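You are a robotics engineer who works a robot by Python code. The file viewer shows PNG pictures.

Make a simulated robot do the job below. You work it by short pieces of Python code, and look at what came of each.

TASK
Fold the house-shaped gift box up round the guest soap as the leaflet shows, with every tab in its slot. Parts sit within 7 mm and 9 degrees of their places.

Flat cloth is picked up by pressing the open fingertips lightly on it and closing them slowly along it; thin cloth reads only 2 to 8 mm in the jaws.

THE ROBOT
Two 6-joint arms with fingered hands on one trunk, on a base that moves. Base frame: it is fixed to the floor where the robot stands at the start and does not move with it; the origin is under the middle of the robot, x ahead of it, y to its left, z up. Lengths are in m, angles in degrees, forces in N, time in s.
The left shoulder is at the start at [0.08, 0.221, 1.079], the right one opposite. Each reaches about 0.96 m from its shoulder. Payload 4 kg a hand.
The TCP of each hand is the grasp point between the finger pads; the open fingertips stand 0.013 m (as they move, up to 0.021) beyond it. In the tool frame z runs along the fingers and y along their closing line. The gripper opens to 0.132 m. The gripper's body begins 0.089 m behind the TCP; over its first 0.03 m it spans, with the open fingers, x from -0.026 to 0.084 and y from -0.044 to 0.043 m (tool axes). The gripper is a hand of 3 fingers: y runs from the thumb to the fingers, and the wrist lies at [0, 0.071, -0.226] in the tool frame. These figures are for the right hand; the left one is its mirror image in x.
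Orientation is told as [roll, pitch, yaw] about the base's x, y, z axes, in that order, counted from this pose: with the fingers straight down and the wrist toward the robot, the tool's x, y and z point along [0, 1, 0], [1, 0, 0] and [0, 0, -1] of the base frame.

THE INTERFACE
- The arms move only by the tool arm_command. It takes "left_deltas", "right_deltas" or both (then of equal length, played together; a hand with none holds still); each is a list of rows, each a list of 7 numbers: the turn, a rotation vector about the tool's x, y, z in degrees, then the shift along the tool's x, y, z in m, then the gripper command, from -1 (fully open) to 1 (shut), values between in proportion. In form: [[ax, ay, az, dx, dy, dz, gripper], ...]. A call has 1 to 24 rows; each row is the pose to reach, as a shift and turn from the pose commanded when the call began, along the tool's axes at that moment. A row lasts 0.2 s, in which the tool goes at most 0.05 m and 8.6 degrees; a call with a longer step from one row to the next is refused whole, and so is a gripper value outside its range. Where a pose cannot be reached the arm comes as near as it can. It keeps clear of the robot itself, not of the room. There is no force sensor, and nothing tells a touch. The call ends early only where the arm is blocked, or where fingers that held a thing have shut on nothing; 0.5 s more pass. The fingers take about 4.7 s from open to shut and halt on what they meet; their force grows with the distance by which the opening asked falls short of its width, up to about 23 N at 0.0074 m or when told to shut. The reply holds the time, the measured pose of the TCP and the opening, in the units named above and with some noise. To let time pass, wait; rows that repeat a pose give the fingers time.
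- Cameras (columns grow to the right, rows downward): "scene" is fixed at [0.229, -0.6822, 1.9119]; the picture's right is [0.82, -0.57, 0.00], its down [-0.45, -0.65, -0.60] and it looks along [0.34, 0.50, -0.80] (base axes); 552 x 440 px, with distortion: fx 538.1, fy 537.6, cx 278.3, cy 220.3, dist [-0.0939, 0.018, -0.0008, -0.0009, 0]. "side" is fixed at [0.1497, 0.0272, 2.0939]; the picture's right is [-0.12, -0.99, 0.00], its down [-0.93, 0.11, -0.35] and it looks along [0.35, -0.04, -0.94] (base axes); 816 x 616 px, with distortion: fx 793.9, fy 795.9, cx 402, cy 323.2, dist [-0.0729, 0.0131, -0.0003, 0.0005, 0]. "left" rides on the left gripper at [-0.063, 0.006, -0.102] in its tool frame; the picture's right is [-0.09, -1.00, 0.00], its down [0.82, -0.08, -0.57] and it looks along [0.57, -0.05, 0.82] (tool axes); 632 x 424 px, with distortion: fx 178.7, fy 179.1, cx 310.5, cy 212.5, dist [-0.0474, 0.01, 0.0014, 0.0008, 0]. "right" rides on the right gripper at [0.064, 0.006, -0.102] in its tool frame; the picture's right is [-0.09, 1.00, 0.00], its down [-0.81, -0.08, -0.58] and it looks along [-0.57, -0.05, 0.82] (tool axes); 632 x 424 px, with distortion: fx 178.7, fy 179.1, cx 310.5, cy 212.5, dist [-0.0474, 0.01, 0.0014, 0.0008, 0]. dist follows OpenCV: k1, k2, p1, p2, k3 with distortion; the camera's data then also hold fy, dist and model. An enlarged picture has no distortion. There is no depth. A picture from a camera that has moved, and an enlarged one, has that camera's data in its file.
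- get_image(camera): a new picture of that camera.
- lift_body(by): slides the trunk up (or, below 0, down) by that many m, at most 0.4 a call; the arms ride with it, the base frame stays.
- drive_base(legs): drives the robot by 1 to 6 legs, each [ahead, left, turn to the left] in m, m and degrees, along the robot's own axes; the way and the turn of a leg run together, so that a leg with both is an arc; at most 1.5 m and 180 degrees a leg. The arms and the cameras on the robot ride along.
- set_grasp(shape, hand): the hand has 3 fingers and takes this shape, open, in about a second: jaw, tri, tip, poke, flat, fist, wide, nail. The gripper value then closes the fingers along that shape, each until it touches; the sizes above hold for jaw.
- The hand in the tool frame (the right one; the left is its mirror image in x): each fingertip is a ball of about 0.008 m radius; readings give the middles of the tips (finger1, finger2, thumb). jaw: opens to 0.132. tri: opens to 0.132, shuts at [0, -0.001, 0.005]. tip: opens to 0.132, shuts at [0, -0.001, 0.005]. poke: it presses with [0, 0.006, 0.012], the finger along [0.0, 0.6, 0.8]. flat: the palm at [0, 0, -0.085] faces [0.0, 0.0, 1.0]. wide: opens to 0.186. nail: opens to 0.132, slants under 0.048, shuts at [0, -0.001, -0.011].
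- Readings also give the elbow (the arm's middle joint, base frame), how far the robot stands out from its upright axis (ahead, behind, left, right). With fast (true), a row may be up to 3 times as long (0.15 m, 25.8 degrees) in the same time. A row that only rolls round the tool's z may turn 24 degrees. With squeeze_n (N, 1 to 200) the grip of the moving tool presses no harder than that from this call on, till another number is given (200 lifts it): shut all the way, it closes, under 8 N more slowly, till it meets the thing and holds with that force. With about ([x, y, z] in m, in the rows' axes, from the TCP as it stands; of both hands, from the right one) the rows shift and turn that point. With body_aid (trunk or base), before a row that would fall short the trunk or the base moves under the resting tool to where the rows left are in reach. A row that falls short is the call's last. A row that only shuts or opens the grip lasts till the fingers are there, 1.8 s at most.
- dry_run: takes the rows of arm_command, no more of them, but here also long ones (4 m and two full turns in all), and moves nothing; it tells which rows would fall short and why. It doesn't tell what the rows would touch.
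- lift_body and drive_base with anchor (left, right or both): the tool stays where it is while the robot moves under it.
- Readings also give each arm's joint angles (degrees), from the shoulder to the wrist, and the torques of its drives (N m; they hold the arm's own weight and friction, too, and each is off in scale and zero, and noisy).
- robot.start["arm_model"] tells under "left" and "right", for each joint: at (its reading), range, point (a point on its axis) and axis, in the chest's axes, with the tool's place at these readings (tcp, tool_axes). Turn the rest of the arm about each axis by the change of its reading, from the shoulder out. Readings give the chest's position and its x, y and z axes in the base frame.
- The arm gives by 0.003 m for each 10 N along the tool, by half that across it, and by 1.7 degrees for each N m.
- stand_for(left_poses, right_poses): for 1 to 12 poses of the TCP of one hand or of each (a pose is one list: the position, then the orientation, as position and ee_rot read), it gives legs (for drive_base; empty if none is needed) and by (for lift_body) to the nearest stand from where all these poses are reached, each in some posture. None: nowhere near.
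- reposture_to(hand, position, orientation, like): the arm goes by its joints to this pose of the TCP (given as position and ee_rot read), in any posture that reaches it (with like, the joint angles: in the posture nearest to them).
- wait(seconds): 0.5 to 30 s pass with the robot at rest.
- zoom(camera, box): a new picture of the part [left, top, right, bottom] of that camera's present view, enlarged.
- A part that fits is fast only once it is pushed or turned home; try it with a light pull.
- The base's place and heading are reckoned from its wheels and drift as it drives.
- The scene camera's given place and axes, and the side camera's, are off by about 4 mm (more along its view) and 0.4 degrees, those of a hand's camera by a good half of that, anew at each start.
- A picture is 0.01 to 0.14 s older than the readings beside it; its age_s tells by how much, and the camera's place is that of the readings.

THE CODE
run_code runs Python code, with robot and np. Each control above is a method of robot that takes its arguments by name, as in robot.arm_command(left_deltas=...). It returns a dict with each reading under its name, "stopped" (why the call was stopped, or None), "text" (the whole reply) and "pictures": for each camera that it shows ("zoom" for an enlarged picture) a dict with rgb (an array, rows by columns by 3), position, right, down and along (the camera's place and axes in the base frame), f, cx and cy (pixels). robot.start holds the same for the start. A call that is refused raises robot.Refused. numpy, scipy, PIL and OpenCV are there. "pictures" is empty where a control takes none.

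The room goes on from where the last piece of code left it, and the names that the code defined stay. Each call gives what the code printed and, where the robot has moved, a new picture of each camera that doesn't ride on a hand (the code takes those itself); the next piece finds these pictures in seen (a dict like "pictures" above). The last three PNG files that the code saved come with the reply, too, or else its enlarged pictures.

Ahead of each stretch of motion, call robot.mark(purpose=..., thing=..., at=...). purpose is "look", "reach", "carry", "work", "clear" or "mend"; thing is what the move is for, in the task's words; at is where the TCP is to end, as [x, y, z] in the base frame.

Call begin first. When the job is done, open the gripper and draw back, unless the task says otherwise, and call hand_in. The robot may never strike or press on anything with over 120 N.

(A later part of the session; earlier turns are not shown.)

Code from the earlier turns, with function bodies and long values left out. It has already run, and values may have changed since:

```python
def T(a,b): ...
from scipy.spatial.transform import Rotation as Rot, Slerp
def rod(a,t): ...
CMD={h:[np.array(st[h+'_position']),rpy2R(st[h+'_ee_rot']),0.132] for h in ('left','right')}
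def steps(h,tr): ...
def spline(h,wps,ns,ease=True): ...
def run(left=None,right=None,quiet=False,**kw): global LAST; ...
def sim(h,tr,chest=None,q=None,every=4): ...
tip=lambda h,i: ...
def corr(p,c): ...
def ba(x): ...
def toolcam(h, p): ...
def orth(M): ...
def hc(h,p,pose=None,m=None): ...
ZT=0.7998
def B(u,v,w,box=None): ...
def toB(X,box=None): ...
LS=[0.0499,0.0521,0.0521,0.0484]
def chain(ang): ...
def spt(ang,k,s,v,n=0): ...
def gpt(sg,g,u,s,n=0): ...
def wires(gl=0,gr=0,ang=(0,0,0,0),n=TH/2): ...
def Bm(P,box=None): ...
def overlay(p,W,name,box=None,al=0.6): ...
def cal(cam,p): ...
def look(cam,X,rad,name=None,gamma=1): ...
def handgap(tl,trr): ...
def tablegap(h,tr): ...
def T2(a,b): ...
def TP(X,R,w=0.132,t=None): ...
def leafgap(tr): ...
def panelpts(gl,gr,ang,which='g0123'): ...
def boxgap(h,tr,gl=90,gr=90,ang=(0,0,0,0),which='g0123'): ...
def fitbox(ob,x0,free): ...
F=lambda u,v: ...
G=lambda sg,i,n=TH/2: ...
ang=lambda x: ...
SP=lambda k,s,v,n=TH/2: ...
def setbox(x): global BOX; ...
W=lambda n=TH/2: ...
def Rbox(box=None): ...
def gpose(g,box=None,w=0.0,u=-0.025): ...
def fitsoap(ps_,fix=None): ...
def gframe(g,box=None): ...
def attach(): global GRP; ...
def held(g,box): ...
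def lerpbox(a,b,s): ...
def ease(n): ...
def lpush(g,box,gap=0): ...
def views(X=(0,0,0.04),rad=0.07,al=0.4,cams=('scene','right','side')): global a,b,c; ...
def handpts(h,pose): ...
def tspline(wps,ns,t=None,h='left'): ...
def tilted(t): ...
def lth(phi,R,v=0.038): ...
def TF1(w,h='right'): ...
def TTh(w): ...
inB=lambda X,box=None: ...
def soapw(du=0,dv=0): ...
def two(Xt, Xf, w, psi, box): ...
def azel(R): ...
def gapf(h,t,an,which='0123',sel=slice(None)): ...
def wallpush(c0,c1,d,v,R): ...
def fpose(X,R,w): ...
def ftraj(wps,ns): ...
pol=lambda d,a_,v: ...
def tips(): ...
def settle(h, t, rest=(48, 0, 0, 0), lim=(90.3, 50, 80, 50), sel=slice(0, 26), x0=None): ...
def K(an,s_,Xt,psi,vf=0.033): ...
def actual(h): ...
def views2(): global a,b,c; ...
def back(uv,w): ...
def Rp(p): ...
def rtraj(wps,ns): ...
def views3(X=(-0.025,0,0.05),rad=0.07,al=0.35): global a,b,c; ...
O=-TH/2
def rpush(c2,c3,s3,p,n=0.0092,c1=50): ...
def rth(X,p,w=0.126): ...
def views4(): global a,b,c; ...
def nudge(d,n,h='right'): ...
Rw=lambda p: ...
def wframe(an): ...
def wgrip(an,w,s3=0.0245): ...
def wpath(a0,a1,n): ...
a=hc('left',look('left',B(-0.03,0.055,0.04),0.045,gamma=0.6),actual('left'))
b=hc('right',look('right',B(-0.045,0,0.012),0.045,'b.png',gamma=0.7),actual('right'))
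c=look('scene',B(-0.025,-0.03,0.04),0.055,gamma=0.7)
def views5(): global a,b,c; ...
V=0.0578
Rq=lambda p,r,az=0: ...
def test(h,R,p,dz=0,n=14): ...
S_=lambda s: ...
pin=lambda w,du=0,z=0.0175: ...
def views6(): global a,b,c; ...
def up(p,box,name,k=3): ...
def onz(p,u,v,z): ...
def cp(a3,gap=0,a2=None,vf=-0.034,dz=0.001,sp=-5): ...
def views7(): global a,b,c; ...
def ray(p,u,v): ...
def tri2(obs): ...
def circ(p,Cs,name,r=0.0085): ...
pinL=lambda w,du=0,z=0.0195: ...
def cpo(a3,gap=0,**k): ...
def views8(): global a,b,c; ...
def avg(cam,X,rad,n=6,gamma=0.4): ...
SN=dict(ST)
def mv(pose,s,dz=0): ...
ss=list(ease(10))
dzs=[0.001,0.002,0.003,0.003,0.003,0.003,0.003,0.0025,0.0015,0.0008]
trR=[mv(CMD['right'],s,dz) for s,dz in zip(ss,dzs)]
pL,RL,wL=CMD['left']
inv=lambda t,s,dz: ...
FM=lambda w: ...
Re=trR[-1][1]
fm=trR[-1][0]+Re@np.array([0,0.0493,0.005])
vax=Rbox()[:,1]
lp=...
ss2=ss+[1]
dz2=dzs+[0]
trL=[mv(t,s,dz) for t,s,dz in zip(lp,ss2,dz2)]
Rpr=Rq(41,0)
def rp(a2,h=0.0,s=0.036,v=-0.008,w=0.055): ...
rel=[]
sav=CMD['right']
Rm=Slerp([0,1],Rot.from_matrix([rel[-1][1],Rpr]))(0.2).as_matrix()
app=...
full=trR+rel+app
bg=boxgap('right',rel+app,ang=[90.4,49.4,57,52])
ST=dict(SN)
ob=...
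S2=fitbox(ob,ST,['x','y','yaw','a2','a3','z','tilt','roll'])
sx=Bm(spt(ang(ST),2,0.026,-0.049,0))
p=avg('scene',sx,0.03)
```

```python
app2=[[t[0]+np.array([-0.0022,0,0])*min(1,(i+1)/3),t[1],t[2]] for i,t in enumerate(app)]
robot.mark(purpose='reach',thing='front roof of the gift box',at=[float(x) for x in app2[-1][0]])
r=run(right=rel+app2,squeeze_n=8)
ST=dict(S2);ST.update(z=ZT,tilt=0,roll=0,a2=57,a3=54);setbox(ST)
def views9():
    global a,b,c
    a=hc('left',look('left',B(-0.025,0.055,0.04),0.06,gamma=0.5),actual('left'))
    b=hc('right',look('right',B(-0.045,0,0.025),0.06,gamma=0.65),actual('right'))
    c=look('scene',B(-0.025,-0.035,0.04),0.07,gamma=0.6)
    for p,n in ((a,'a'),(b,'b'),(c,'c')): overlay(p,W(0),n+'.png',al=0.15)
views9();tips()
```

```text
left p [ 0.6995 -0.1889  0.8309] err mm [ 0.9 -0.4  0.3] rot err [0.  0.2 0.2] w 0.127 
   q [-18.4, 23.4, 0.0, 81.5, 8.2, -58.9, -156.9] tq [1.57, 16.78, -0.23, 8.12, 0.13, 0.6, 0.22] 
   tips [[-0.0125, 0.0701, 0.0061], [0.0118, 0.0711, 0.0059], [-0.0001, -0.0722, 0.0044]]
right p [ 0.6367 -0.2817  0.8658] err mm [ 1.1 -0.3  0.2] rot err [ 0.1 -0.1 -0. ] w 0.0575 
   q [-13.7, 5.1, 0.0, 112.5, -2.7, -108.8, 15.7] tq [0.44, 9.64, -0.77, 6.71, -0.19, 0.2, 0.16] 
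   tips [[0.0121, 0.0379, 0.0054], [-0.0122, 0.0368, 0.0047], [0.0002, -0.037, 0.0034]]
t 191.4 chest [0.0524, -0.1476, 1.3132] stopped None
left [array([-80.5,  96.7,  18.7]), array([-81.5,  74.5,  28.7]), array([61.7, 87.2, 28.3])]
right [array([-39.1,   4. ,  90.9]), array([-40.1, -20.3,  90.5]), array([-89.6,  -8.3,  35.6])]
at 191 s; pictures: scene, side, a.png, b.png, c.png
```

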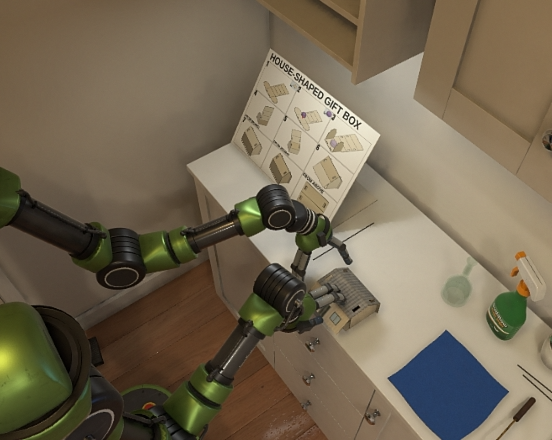

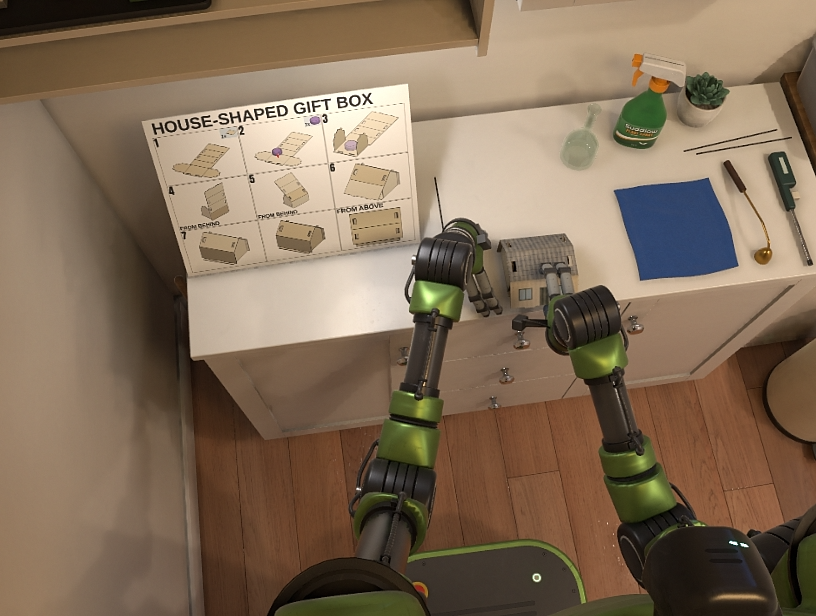

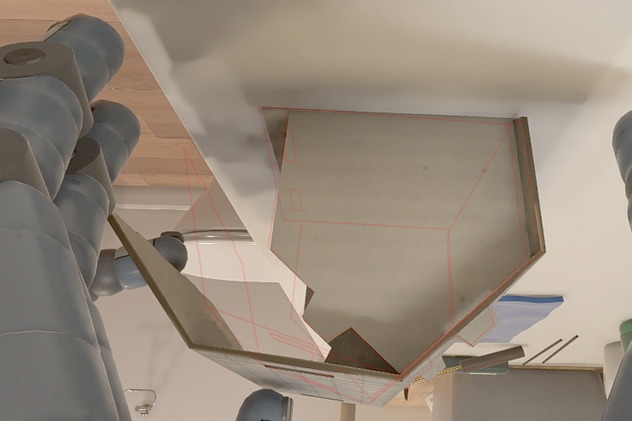

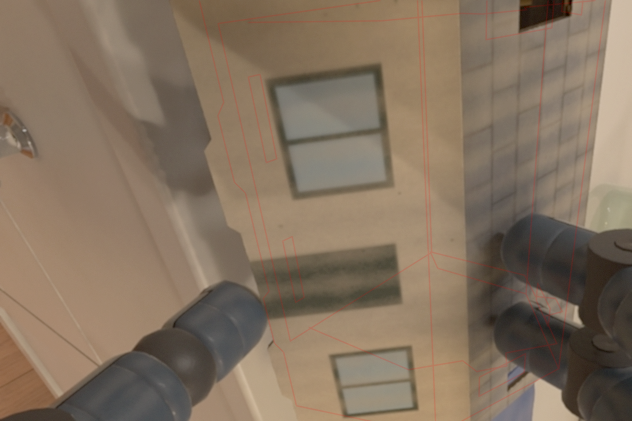

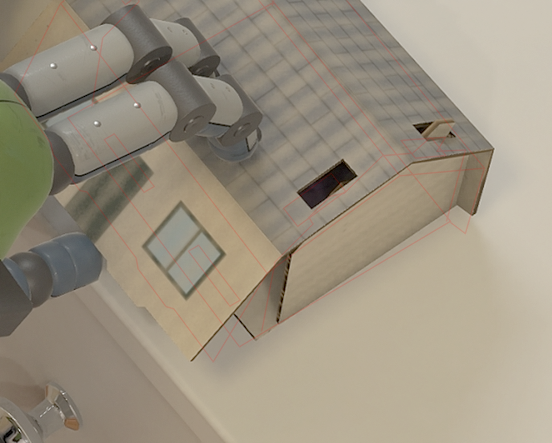

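```python
pa=look('side',B(-0.01,0,0.04),0.095,gamma=0.8)
ob=[(a,F(-0.0481,0.0504),260,107),(a,G(1,0,O),289,109),(a,SP(3,0,V),191,347),(a,SP(2,0,V),401,377),(a,SP(1,0,V),542,251),(a,SP(0,0,V,0),524,117),(a,SP(3,LS[3],V,0),110,214),
(c,SP(2,0,-V),411,164),(c,SP(3,0,-V),283,256),(c,SP(3,LS[3],-V,0),193,360),(c,SP(1,0,-V,0),492,149),(c,SP(0,0,-V,0),473,215),(c,F(-0.0481,-0.0504),256,338),(c,G(-1,0,0),280,321)]
S2=fitbox(ob,ST,['x','y','yaw','a2','a3','z','tilt','roll'])
S3=fitbox(ob,ST,['x','y','yaw','a2','a3'])
ST=S3;setbox(ST);print(chain(ang(ST))[0]);tips()
overlay(pa,W(0),'c.png',al=0.25);overlay(a,W(0),'a.png',al=0.25)
sx=Bm(spt(ang(ST),2,0.026,-0.049,0))
p=avg('scene',sx,0.03);overlay(p,soapw(),'b.png',al=0.3)
```

```text
{'x': 0.7078, 'y': -0.276, 'yaw': -0.4349, 'a2': 45.3017, 'a3': 43.8503, 'z': 0.8011, 'tilt': 1.0137, 'roll': 0.1834} res mm [ 1.   0.8  0.7  0.7 -0.2  0.8 -0.5  0.7 -0.1  0.8  0.2 -2.4 -1.2 -1.7  0.1 -0.1  0.1 -0.3  0.3 -0.1  0.2 -0.2  0.1  1.   0.3  0.2 -0.6  0.2]
{'x': 0.7074, 'y': -0.2762, 'yaw': -0.3845, 'a2': 45.1003, 'a3': 43.7813} res mm [ 0.7  0.5  0.4  0.1  0.7  0.5  0.5 -0.9 -0.  -1.2 -0.6 -4.2 -1.2 -1.3  0.7 -0.2  0.9 -0.8  0.5 -0.4  0.3  0.4 -0.3  2.2  0.1  0.7 -0.8  0.8]
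[[ 0.0396  0.0008]
 [ 0.0393  0.0506]
 [-0.0005  0.0843]
 [-0.0525  0.0798]
 [-0.0844  0.0435]]
left [array([-78.7,  99.7,  18.7]), array([-80.9,  77.7,  28.7]), array([62.8, 82.6, 28.3])]
right [array([-42.3,   5. ,  90.9]), array([-44.7, -19.2,  90.5]), array([-93.4,  -4.6,  35.6])]
at 191 s; pictures: c.png, a.png, b.png
```

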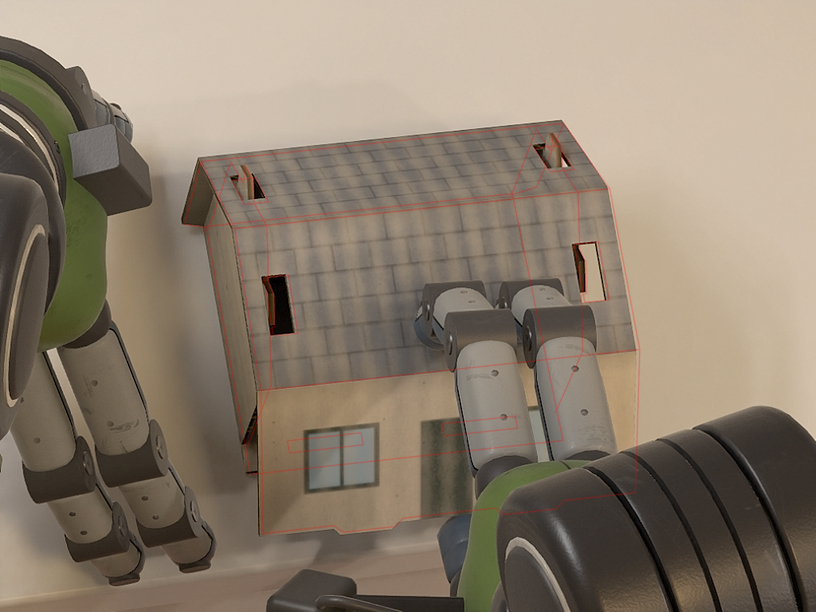

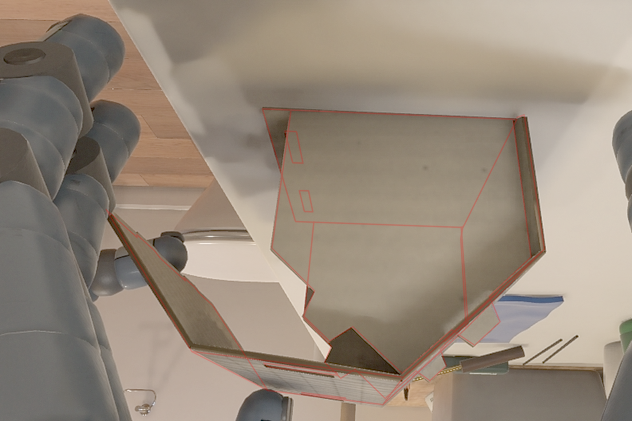

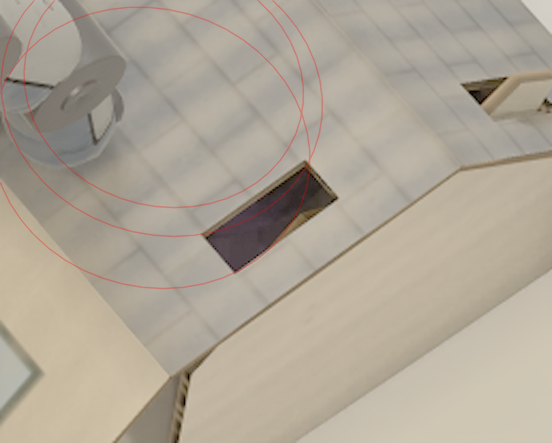

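```python
Rpr=Rq(41,0)
def rp(a2,h=0.0,v=-0.008,w=0.058,R=None):
    R=Rpr if R is None else R
    s=0.0425-0.008*np.radians(a2-45)
    return [Bm(spt([ST['a0'],ST['a1'],a2,54],2,s,v,O-0.008-h))-R@FM(w)+np.array([-0.001,0,0]),R,w]
Rpr=CMD['right'][1]
print(CMD['right'][0]-rp(45,0.002)[0])
trR=[rp(43+(68-43)*s_,0,v=-0.0072,w=0.058 if i<4 else max(0.046,0.058-0.004*(i-3))) for i,s_ in enumerate(ease(9))]
Rl=Rq(66,90,-90)
pinL=lambda w,du=0,z=0.025:[B(0.041-w/2+du,0.039,z),Rl,w]
trL=[CMD['left']]*5+spline('left',[(B(-0.008,0.062,0.028),Rl,0.122),(B(-0.008,0.04,0.026),Rl,0.113)],[4,4])
an=[90.4,49.4,68,44]
print('box L',boxgap('left',trL,ang=an),boxgap('left',trL,ang=an,which='01'),[boxgap('left',[t],ang=[90.4,49.4,43+25*s_,44])[0] for t,s_ in zip(trL,ease(9))]);print('hh',handgap(trL,trR),handgap([pinL(0.082)],[rp(80,w=0.046)]));print('tab',tablegap('right',trR+[rp(80,-0.003,w=0.046)]),tablegap('left',trL))
print('R wall',[boxgap('right',[t],ang=[90.4,49.4,max(45,43+25*s_),44],which='3')[0] for t,s_ in zip(trR,ease(9))])
sim('right',trR,every=0);sim('left',trL,every=0)
```

```text
[ 0.0012  0.0009 -0.0008]
box L [22 22 22 22 22 20 15 12 11  7  4  4  3] [25 25 25 25 25 22 19 15 11  7  4  4  3] [np.int64(17), np.int64(16), np.int64(13), np.int64(12), np.int64(13), np.int64(13), np.int64(11), np.int64(11), np.int64(11)]
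hh [67 67 67 67 66 62 55 46 38 30 24 19 17] [25]
tab [29 27 25 22 21 20 20 19 18  9] [12 12 12 12 12 11 11 11 10 10  9  9  8]
R wall [np.int64(5), np.int64(4), np.int64(5), np.int64(5), np.int64(6), np.int64(6), np.int64(7), np.int64(7), np.int64(7)]
right margin 6.3 err 2e-05 max dq 0.5
left margin 14.7 err 1e-05 max dq 2.0
at 191 s; pictures: none, as the robot has not moved
```

```python
robot.mark(purpose='work',thing='front roof of the gift box',at=[float(x) for x in trR[-1][0]])
r=run(left=trL,right=trR,squeeze_n=5)
ST.update(a2=68,a3=44)
views9();tips()
```

```text
left p [ 0.7    -0.236   0.8245] err mm [ 0.4  0.1 -1.3] rot err [-0.1 -0.2  0.2] w 0.1134 
   q [-23.4, 26.4, 0.0, 76.1, 2.2, -56.8, -148.3] tq [1.84, 17.5, -0.16, 8.35, 0.17, 0.58, 0.23] 
   tips [[-0.0124, 0.0642, 0.0054], [0.0117, 0.0639, 0.0049], [0.0005, -0.0665, 0.0049]]
right p [ 0.643  -0.2833  0.8536] err mm [ 0.3 -1.5  0.4] rot err [ 0.1 -0.1 -0. ] w 0.0457 
   q [-13.4, 5.4, 0.0, 109.8, -2.5, -106.4, 15.5] tq [0.66, 9.75, -0.47, 6.18, -0.3, 0.16, 0.24] 
   tips [[0.0116, 0.0324, 0.0062], [-0.0121, 0.0303, 0.0043], [-0.0007, -0.0325, 0.0041]]
t 194.5 chest [0.0523, -0.1477, 1.3132] stopped None
left [array([-72.2,  49.1,  16. ]), array([-71.9,  27.3,  26.3]), array([58.5, 37.6, 21.7])]
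right [array([-38.2,   4.3,  73.8]), array([-42. , -19.2,  73.5]), array([-82.8,  -6. ,  26.2])]
at 194 s; pictures: scene, side, a.png, b.png, c.png
```

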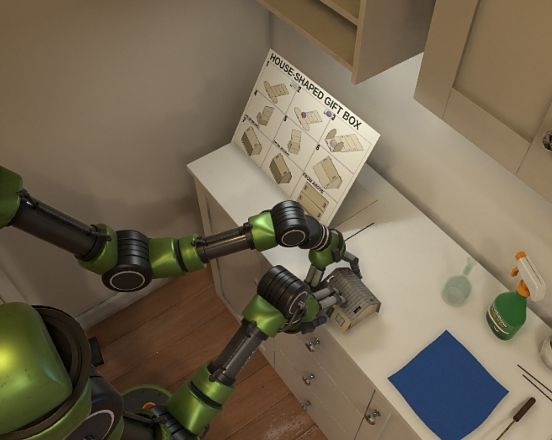

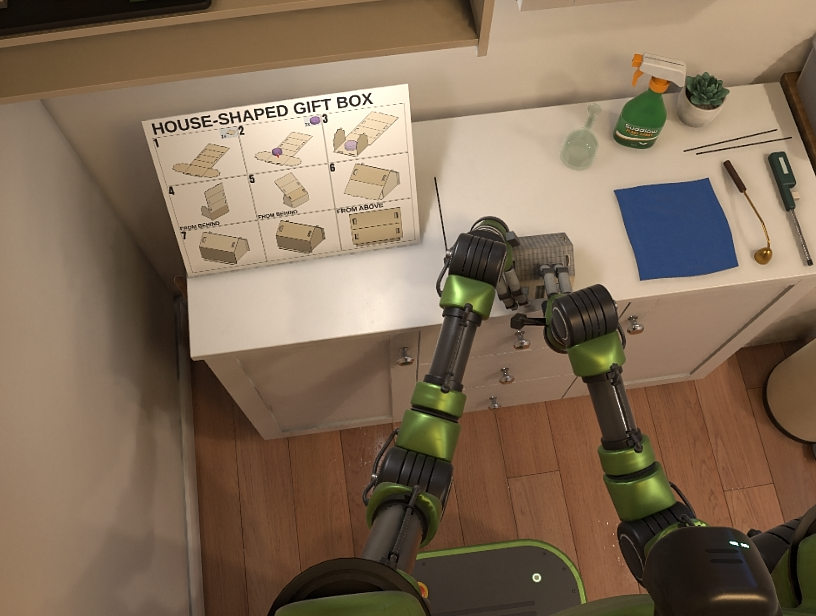

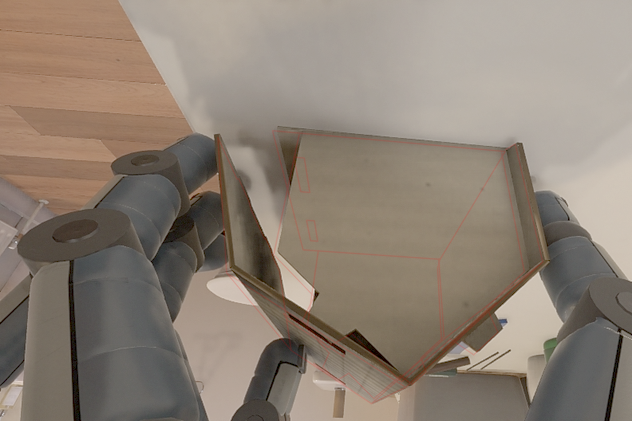

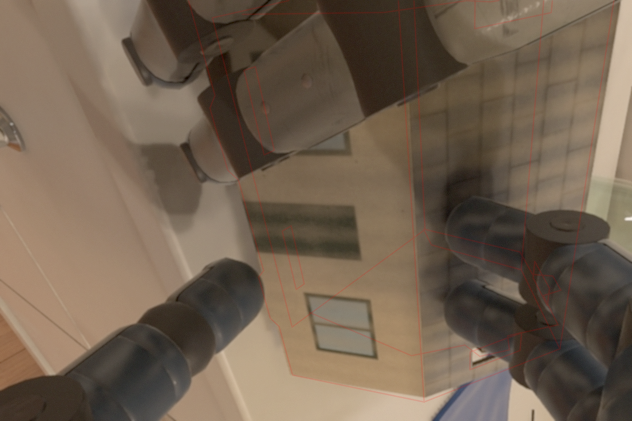

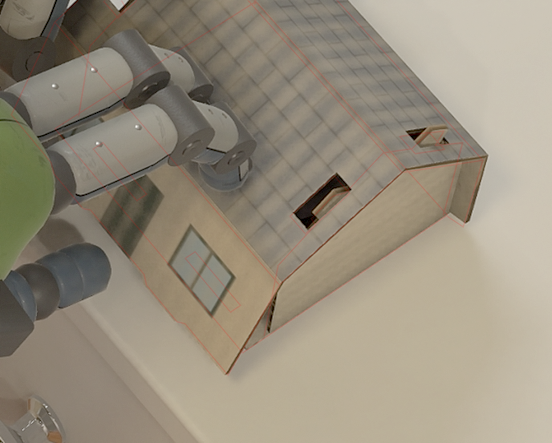

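```python
trL=[[B(-0.008,0.04,0.0255),Rl,0.108],[B(-0.0085,0.04,0.025),Rl,0.103]]+[[B(u,0.04,z),Rl,w] for u,z,w in [(-0.0085,0.025,0.099),(-0.007,0.0245,0.095),(-0.005,0.024,0.091),(-0.003,0.0235,0.087),(-0.002,0.023,0.084),(-0.0015,0.023,0.084)]]
robot.mark(purpose='work',thing='front wall of the gift box',at=[float(x) for x in trL[-1][0]])
r=run(left=trL,squeeze_n=5)
ST.update(a2=72,a3=56)
views9();tips()
```

```text
left p [ 0.7064 -0.2364  0.8225] err mm [ 0.3 -0.3 -0.3] rot err [-0.1 -0.2  0.2] w 0.0809 
   q [-23.1, 27.3, 0.0, 74.2, 2.5, -55.7, -148.7] tq [1.93, 18.5, -0.13, 7.94, 0.13, 0.47, 0.16] 
   tips [[-0.0125, 0.0487, 0.0054], [0.0119, 0.0481, 0.0058], [-0.0007, -0.0489, 0.0044]]
right p [ 0.6432 -0.2832  0.8536] err mm [ 0.5 -1.4  0.4] rot err [ 0.1 -0.1 -0. ] w 0.0455 
   q [-13.4, 5.5, 0.0, 109.8, -2.6, -106.5, 15.5] tq [0.66, 10.04, -0.5, 6.69, -0.21, 0.29, 0.21] 
   tips [[0.0123, 0.0307, 0.0053], [-0.0121, 0.0303, 0.0043], [-0.0007, -0.0325, 0.0041]]
t 197.1 chest [0.0525, -0.1478, 1.3132] stopped None
left [array([-50.2,  49.2,  13. ]), array([-49.6,  26.8,  22.5]), array([47.4, 38.8, 18.7])]
right [array([-39.9,   5.1,  73.1]), array([-42. , -19.2,  73.5]), array([-82.8,  -6. ,  26.2])]
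at 197 s; pictures: scene, side, a.png, b.png, c.png
```

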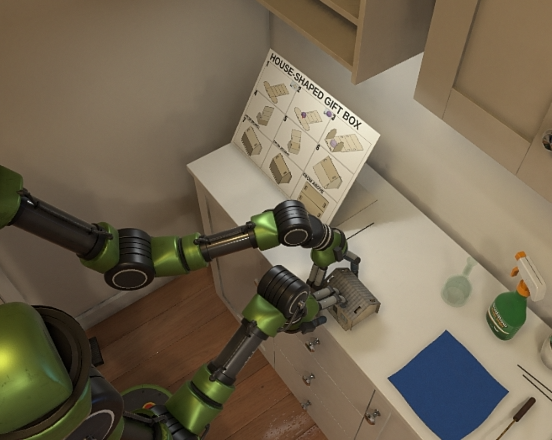

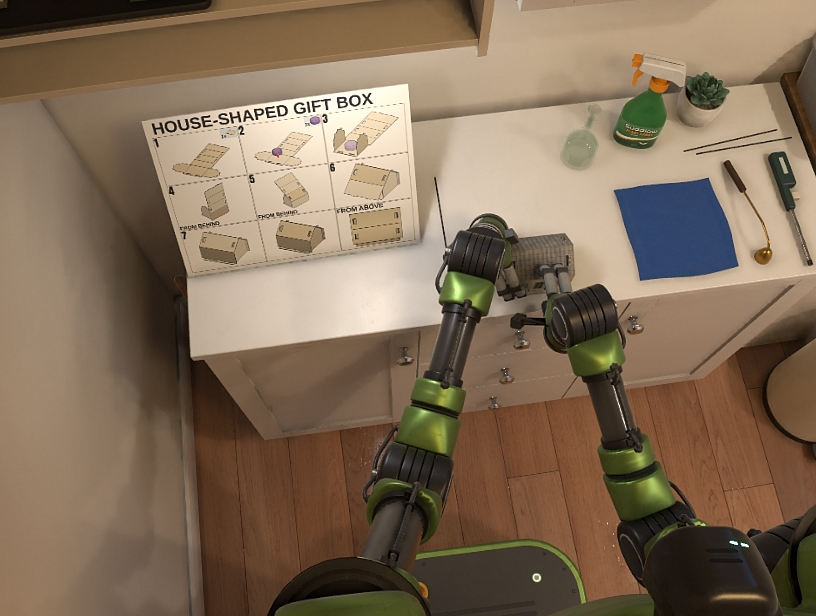

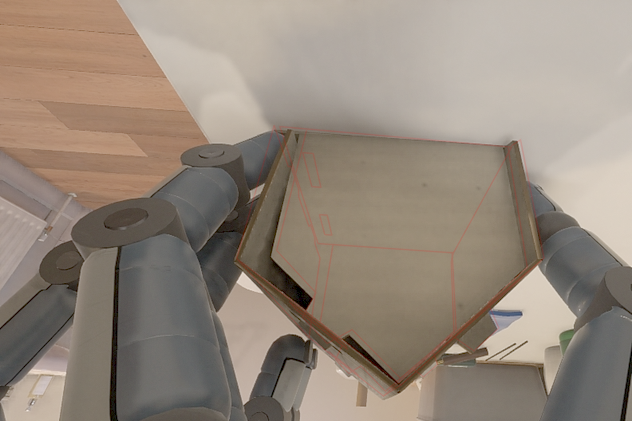

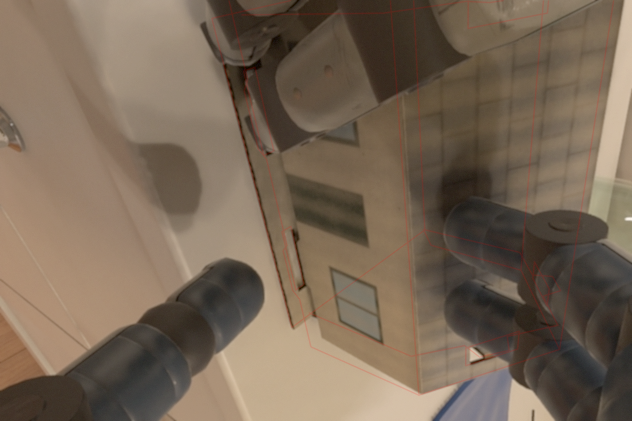

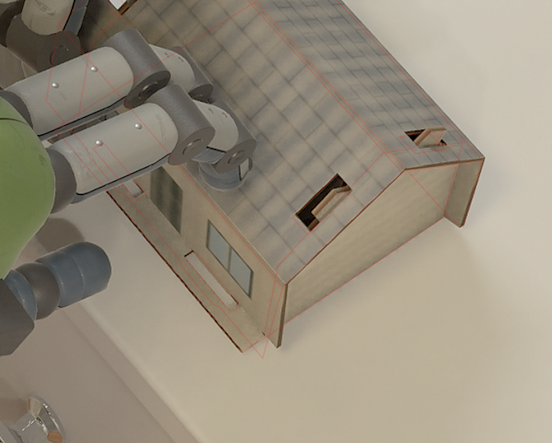

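```python
ss=ease(6)
trR=[rp(68+12*s_,-0.0025*s_**2,v=-0.0072,w=0.046) for s_ in ss];trR+=[trR[-1]]
pL,RL,wL=CMD['left']
trL=[[pL+np.array([0,0,-0.0015])*s_,RL,wL] for s_ in ss]
robot.mark(purpose='work',thing='front roof of the gift box',at=[float(x) for x in trR[-1][0]])
r=run(left=trL,right=trR)
ST.update(a2=80,a3=50.2)
views9();tips()
```

```text
left p [ 0.7067 -0.2362  0.8212] err mm [ 0.6 -0.1 -0.1] rot err [-0.1 -0.2  0.3] w 0.0847 
   q [-23.1, 27.4, 0.0, 73.8, 2.5, -55.4, -148.7] tq [0.45, 17.02, -0.18, 7.35, 0.43, 0.17, 0.24] 
   tips [[-0.0129, 0.0501, 0.0061], [0.0129, 0.0488, 0.0052], [-0.0002, -0.0529, 0.0042]]
right p [ 0.6483 -0.2825  0.8467] err mm [-0.4 -0.6  2.2] rot err [ 0.2 -0.4 -0.1] w 0.0463 
   q [-13.2, 5.6, 0.0, 108.1, -2.5, -104.4, 15.4] tq [0.29, 8.43, -0.41, 4.35, -0.03, 0.24, 0.1] 
   tips [[0.0117, 0.0325, 0.0047], [-0.0121, 0.0303, 0.0043], [-0.0007, -0.0325, 0.0041]]
t 199.1 chest [0.0516, -0.1479, 1.3131] stopped None
left [array([-51.6,  49.3,  10.7]), array([-50.3,  26.1,  22. ]), array([51.4, 38.5, 17.6])]
right [array([-33.3,   4.5,  66.2]), array([-36.1, -19.2,  64.8]), array([-76.9,  -6. ,  17.5])]
at 199 s; pictures: scene, side, a.png, b.png, c.png
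```

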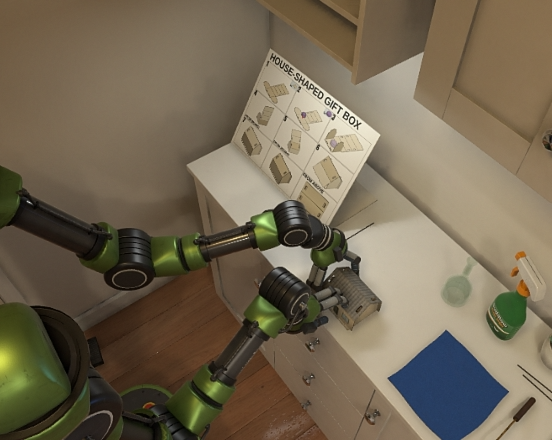

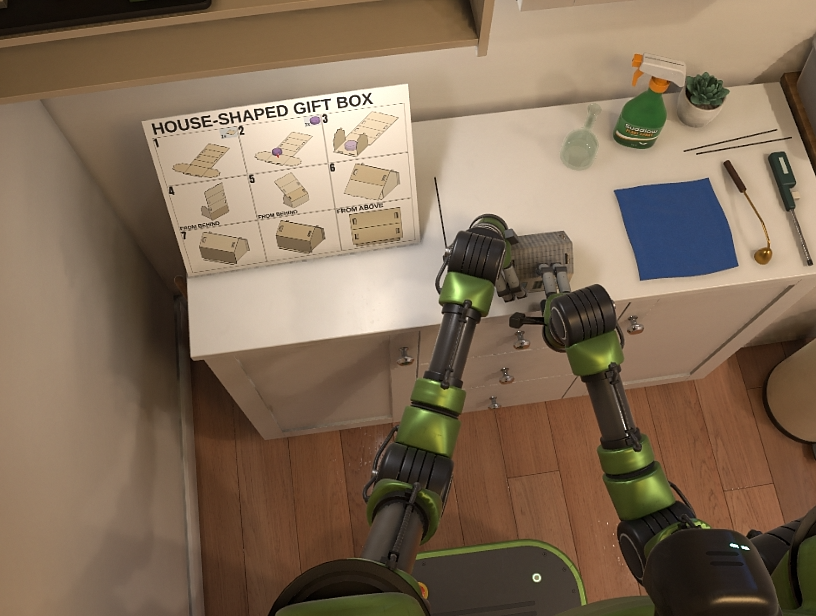

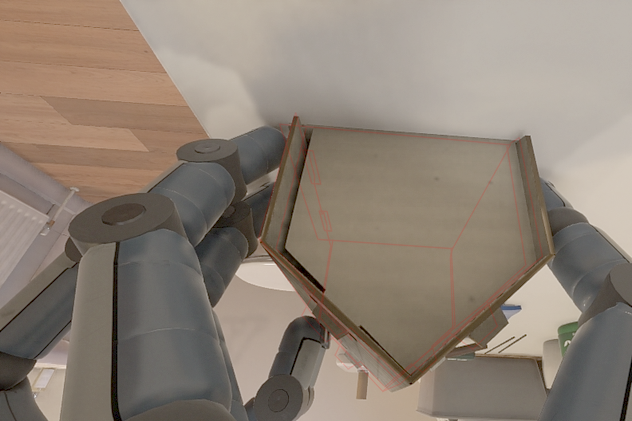

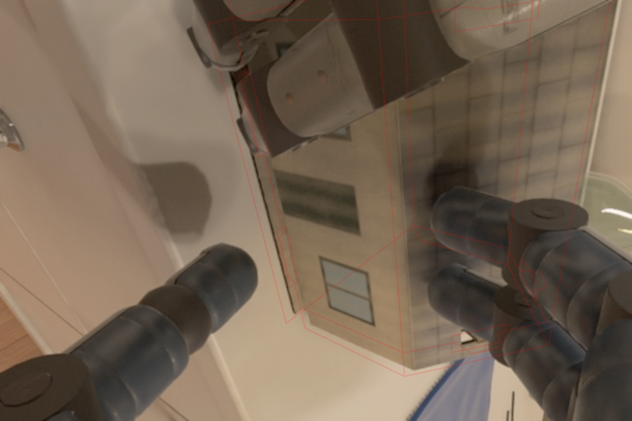

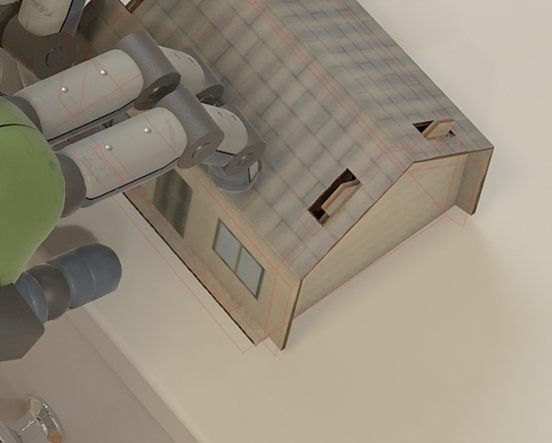

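```python
def views10():
    global a,b,c
    a=hc('left',look('left',B(-0.025,0.055,0.04),0.035,'a.png',gamma=0.5),actual('left'))
    b=hc('right',look('right',B(-0.04,-0.025,0.004),0.025,'b.png',gamma=0.55),actual('right'))
    c=look('scene',B(-0.035,-0.035,0.02),0.04,'c.png',gamma=0.6)
views10()
```

```text
at 199 s; pictures: a.png, b.png, c.png
```

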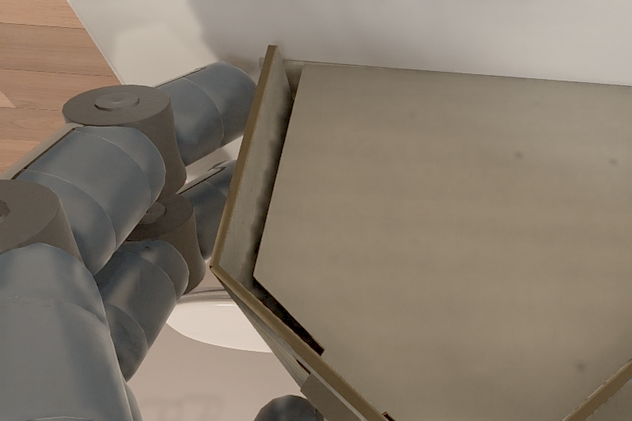

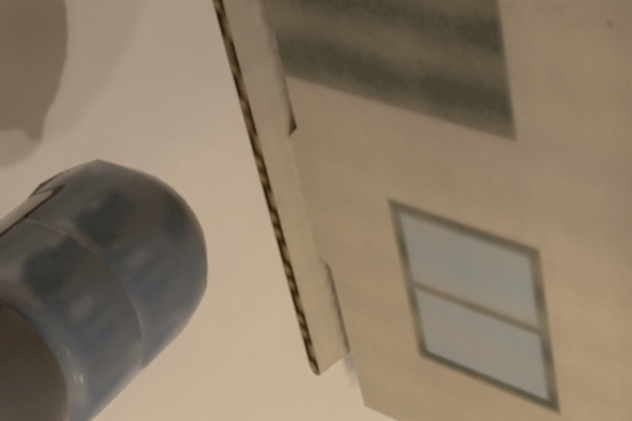

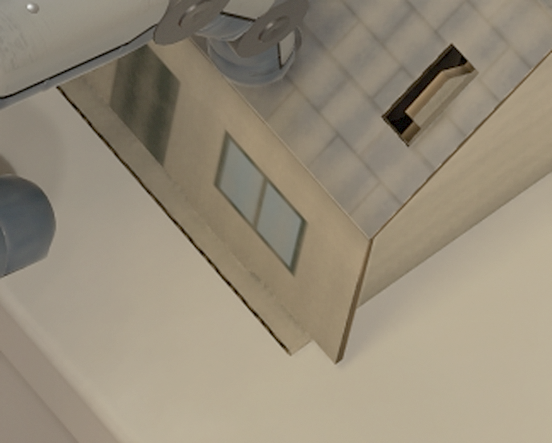

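```python
pL,RL,wL=CMD['left']
trL=[[pL+Rbox()@np.array([0.002,0,0])*s_,RL,w] for s_,w in [(0.3,0.080),(0.7,0.076),(1,0.076),(1,0.076)]]
robot.mark(purpose='work',thing='front wall of the gift box',at=[float(x) for x in trL[-1][0]])
r=run(left=trL,squeeze_n=12)
views10();tips()
```

```text
left p [ 0.7088 -0.2359  0.8217] err mm [0.7 0.3 0.4] rot err [-0.1 -0.2  0.3] w 0.0781 
   q [-23.0, 27.6, 0.0, 73.5, 2.5, -55.2, -148.8] tq [0.75, 17.34, -0.22, 7.66, 0.33, 0.23, 0.24] 
   tips [[-0.0124, 0.0457, 0.0048], [0.0114, 0.0449, 0.0045], [-0.0008, -0.0498, 0.004]]
right p [ 0.6488 -0.2824  0.8466] err mm [ 0.1 -0.5  2.1] rot err [ 0.2 -0.4 -0.1] w 0.046 
   q [-13.2, 5.7, 0.0, 108.1, -2.4, -104.4, 15.4] tq [0.44, 8.55, -0.77, 4.27, -0.12, -0.09, 0.13] 
   tips [[0.0116, 0.0309, 0.0046], [-0.0121, 0.0303, 0.0043], [-0.0007, -0.0325, 0.0041]]
t 200.7 chest [0.052, -0.148, 1.3131] stopped None
left [array([-45.2,  49.4,  12.1]), array([-44.4,  27.8,  22. ]), array([50.3, 39.1, 17.5])]
right [array([-34.4,   4.4,  65. ]), array([-36.1, -19.2,  64.8]), array([-76.9,  -6. ,  17.5])]
at 201 s; pictures: scene, side, a.png, b.png, c.png
```

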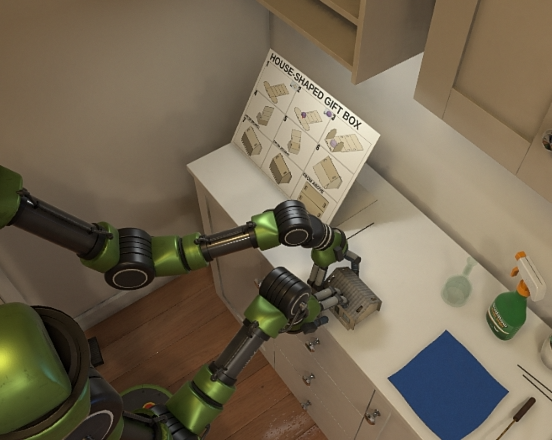

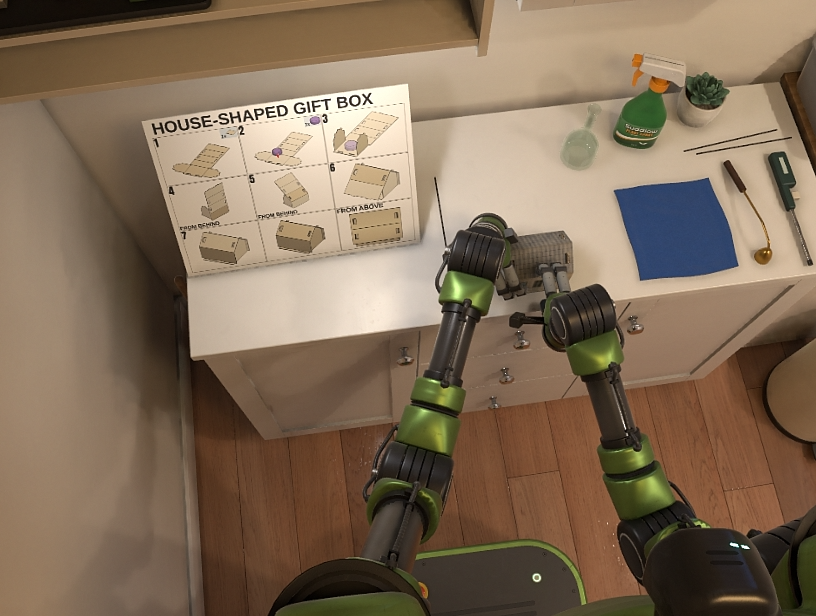

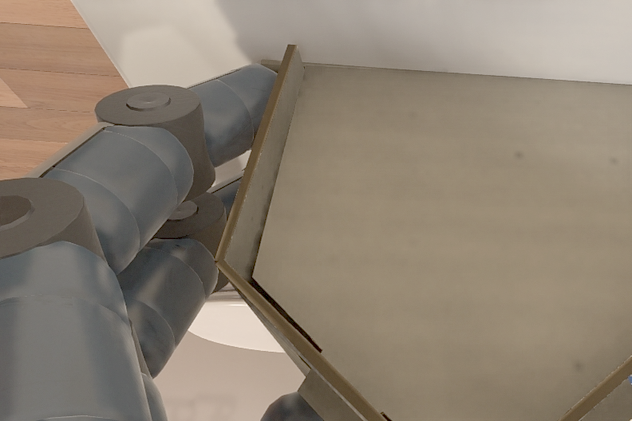

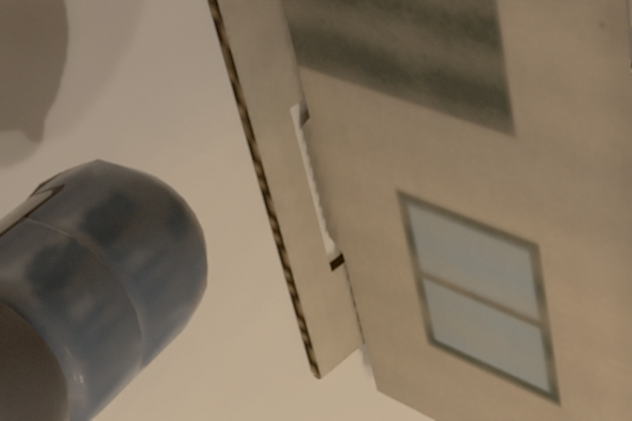

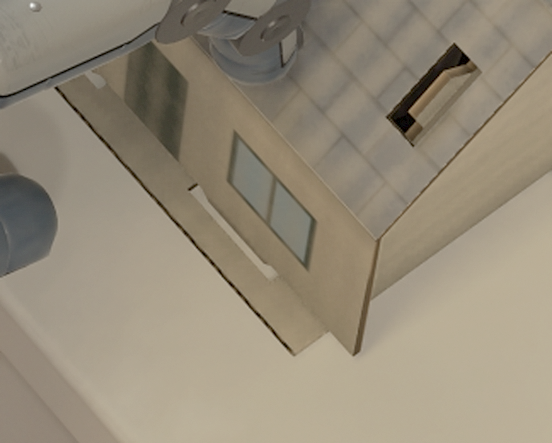

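```python
trR=nudge([0.001,0,-0.0027],3);trR+=[trR[-1]]
trL=nudge([0,0,-0.0015],3,'left')
robot.mark(purpose='work',thing='front roof of the gift box',at=[float(x) for x in trR[-1][0]])
r=run(left=trL,right=trR)
views10();tips()
```

```text
left p [ 0.7086 -0.236   0.8213] err mm [0.5 0.2 1.5] rot err [-0.1 -0.3  0.3] w 0.0778 
   q [-23.0, 27.7, 0.0, 73.2, 2.5, -54.9, -148.8] tq [0.33, 16.26, -0.12, 6.57, 0.48, -0.05, 0.18] 
   tips [[-0.0121, 0.0453, 0.006], [0.0117, 0.0448, 0.0065], [-0.0008, -0.0498, 0.004]]
right p [ 0.6494 -0.2833  0.8456] err mm [-0.3 -1.4  3.8] rot err [ 0.4 -0.8 -0.2] w 0.0461 
   q [-13.2, 5.6, 0.0, 107.8, -2.4, -103.8, 15.4] tq [0.89, 7.67, -0.66, 2.48, 0.08, -0.02, 0.05] 
   tips [[0.0116, 0.0309, 0.0046], [-0.0121, 0.0303, 0.0043], [-0.0007, -0.0325, 0.0041]]
t 201.7 chest [0.0513, -0.1473, 1.3148] stopped None
left [array([-44.8,  48.6,   9.6]), array([-44.3,  26.7,  18.8]), array([50.3, 39.1, 16. ])]
right [array([-33.4,   4.4,  62.3]), array([-35.1, -19.2,  62.1]), array([-75.9,  -6. ,  14.8])]
at 202 s; pictures: scene, side, a.png, b.png, c.png
```

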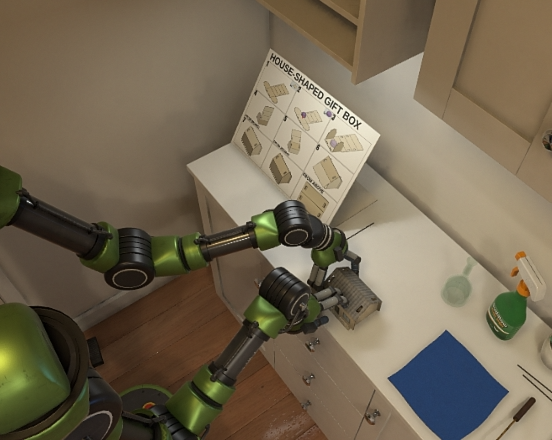

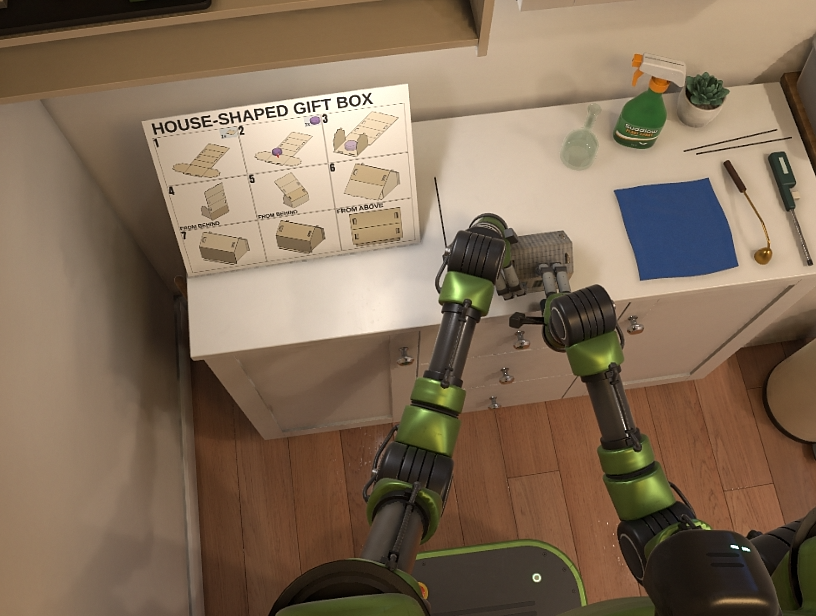

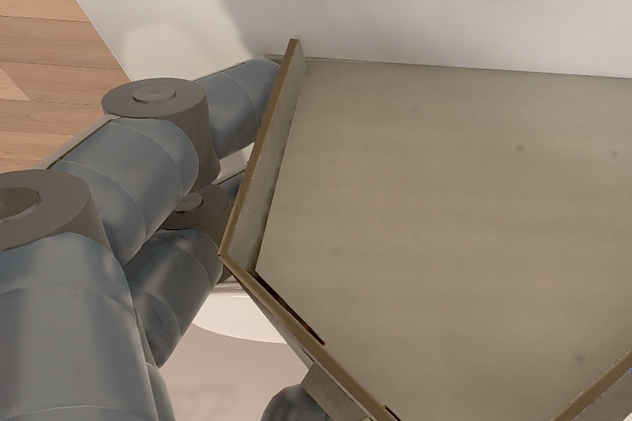

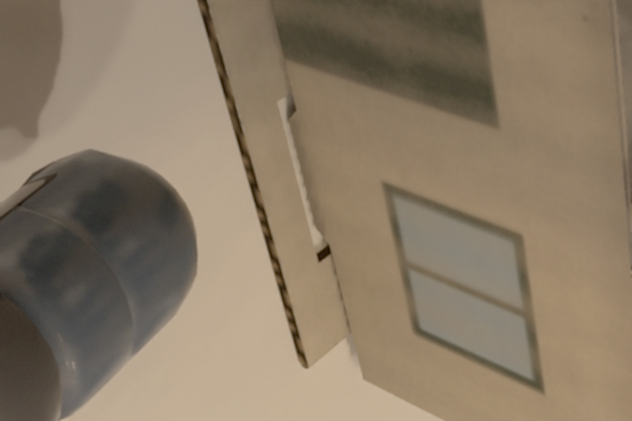

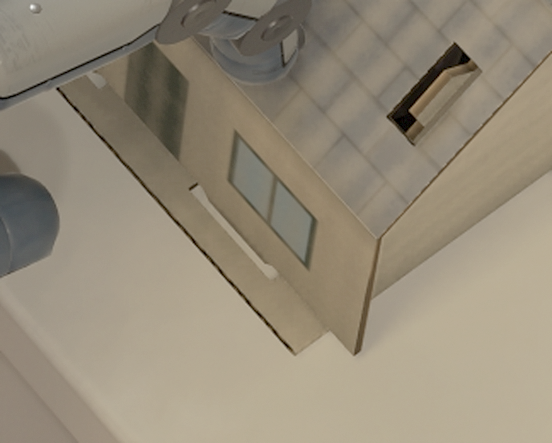

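```python
pL,RL,wL=CMD['left']
trL=[[pL+Rbox()@np.array([0.001,0,0.003])*s_,RL,w] for s_,w in [(0.3,0.083),(0.5,0.088),(0.7,0.093),(0.9,0.098),(1,0.103),(1,0.108),(1,0.11)]]
trR=nudge([-0.001,0,0.003],3);sav=CMD['right'];CMD['right']=trR[-1];trR+=nudge([-0.004,0,0.009],4);CMD['right']=sav
robot.mark(purpose='clear',thing='gift box',at=[float(x) for x in trR[-1][0]])
r=run(left=trL,right=trR)
views10();tips()
```

```text
left p [ 0.7095 -0.2361  0.8214] err mm [ 0.4  0.1 -1.4] rot err [-0.1 -0.1  0.2] w 0.1095 
   q [-23.0, 27.8, 0.0, 73.5, 2.6, -55.5, -148.9] tq [1.6, 18.31, -0.11, 7.76, 0.11, 0.65, 0.18] 
   tips [[-0.0117, 0.0631, 0.0056], [0.0116, 0.063, 0.0054], [0.0007, -0.0643, 0.0043]]
right p [ 0.6463 -0.2828  0.8545] err mm [ 1.6 -1.   0.7] rot err [ 0.2 -0.  -0.2] w 0.0455 
   q [-13.4, 5.9, 0.0, 109.4, -2.5, -106.4, 15.4] tq [-0.04, 9.63, -0.61, 6.8, -0.27, 0.17, 0.22] 
   tips [[0.0118, 0.0305, 0.0045], [-0.0121, 0.0303, 0.0043], [-0.0007, -0.0325, 0.0041]]
t 204.0 chest [0.0518, -0.1469, 1.3151] stopped None
left [array([-61.6,  48.4,  13.1]), array([-61.5,  27.2,  22.8]), array([65.8, 37.6, 19.4])]
right [array([-38.7,   4.6,  74.1]), array([-40.1, -19.2,  74.1]), array([-80.9,  -6. ,  26.8])]
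at 204 s; pictures: scene, side, a.png, b.png, c.png
```

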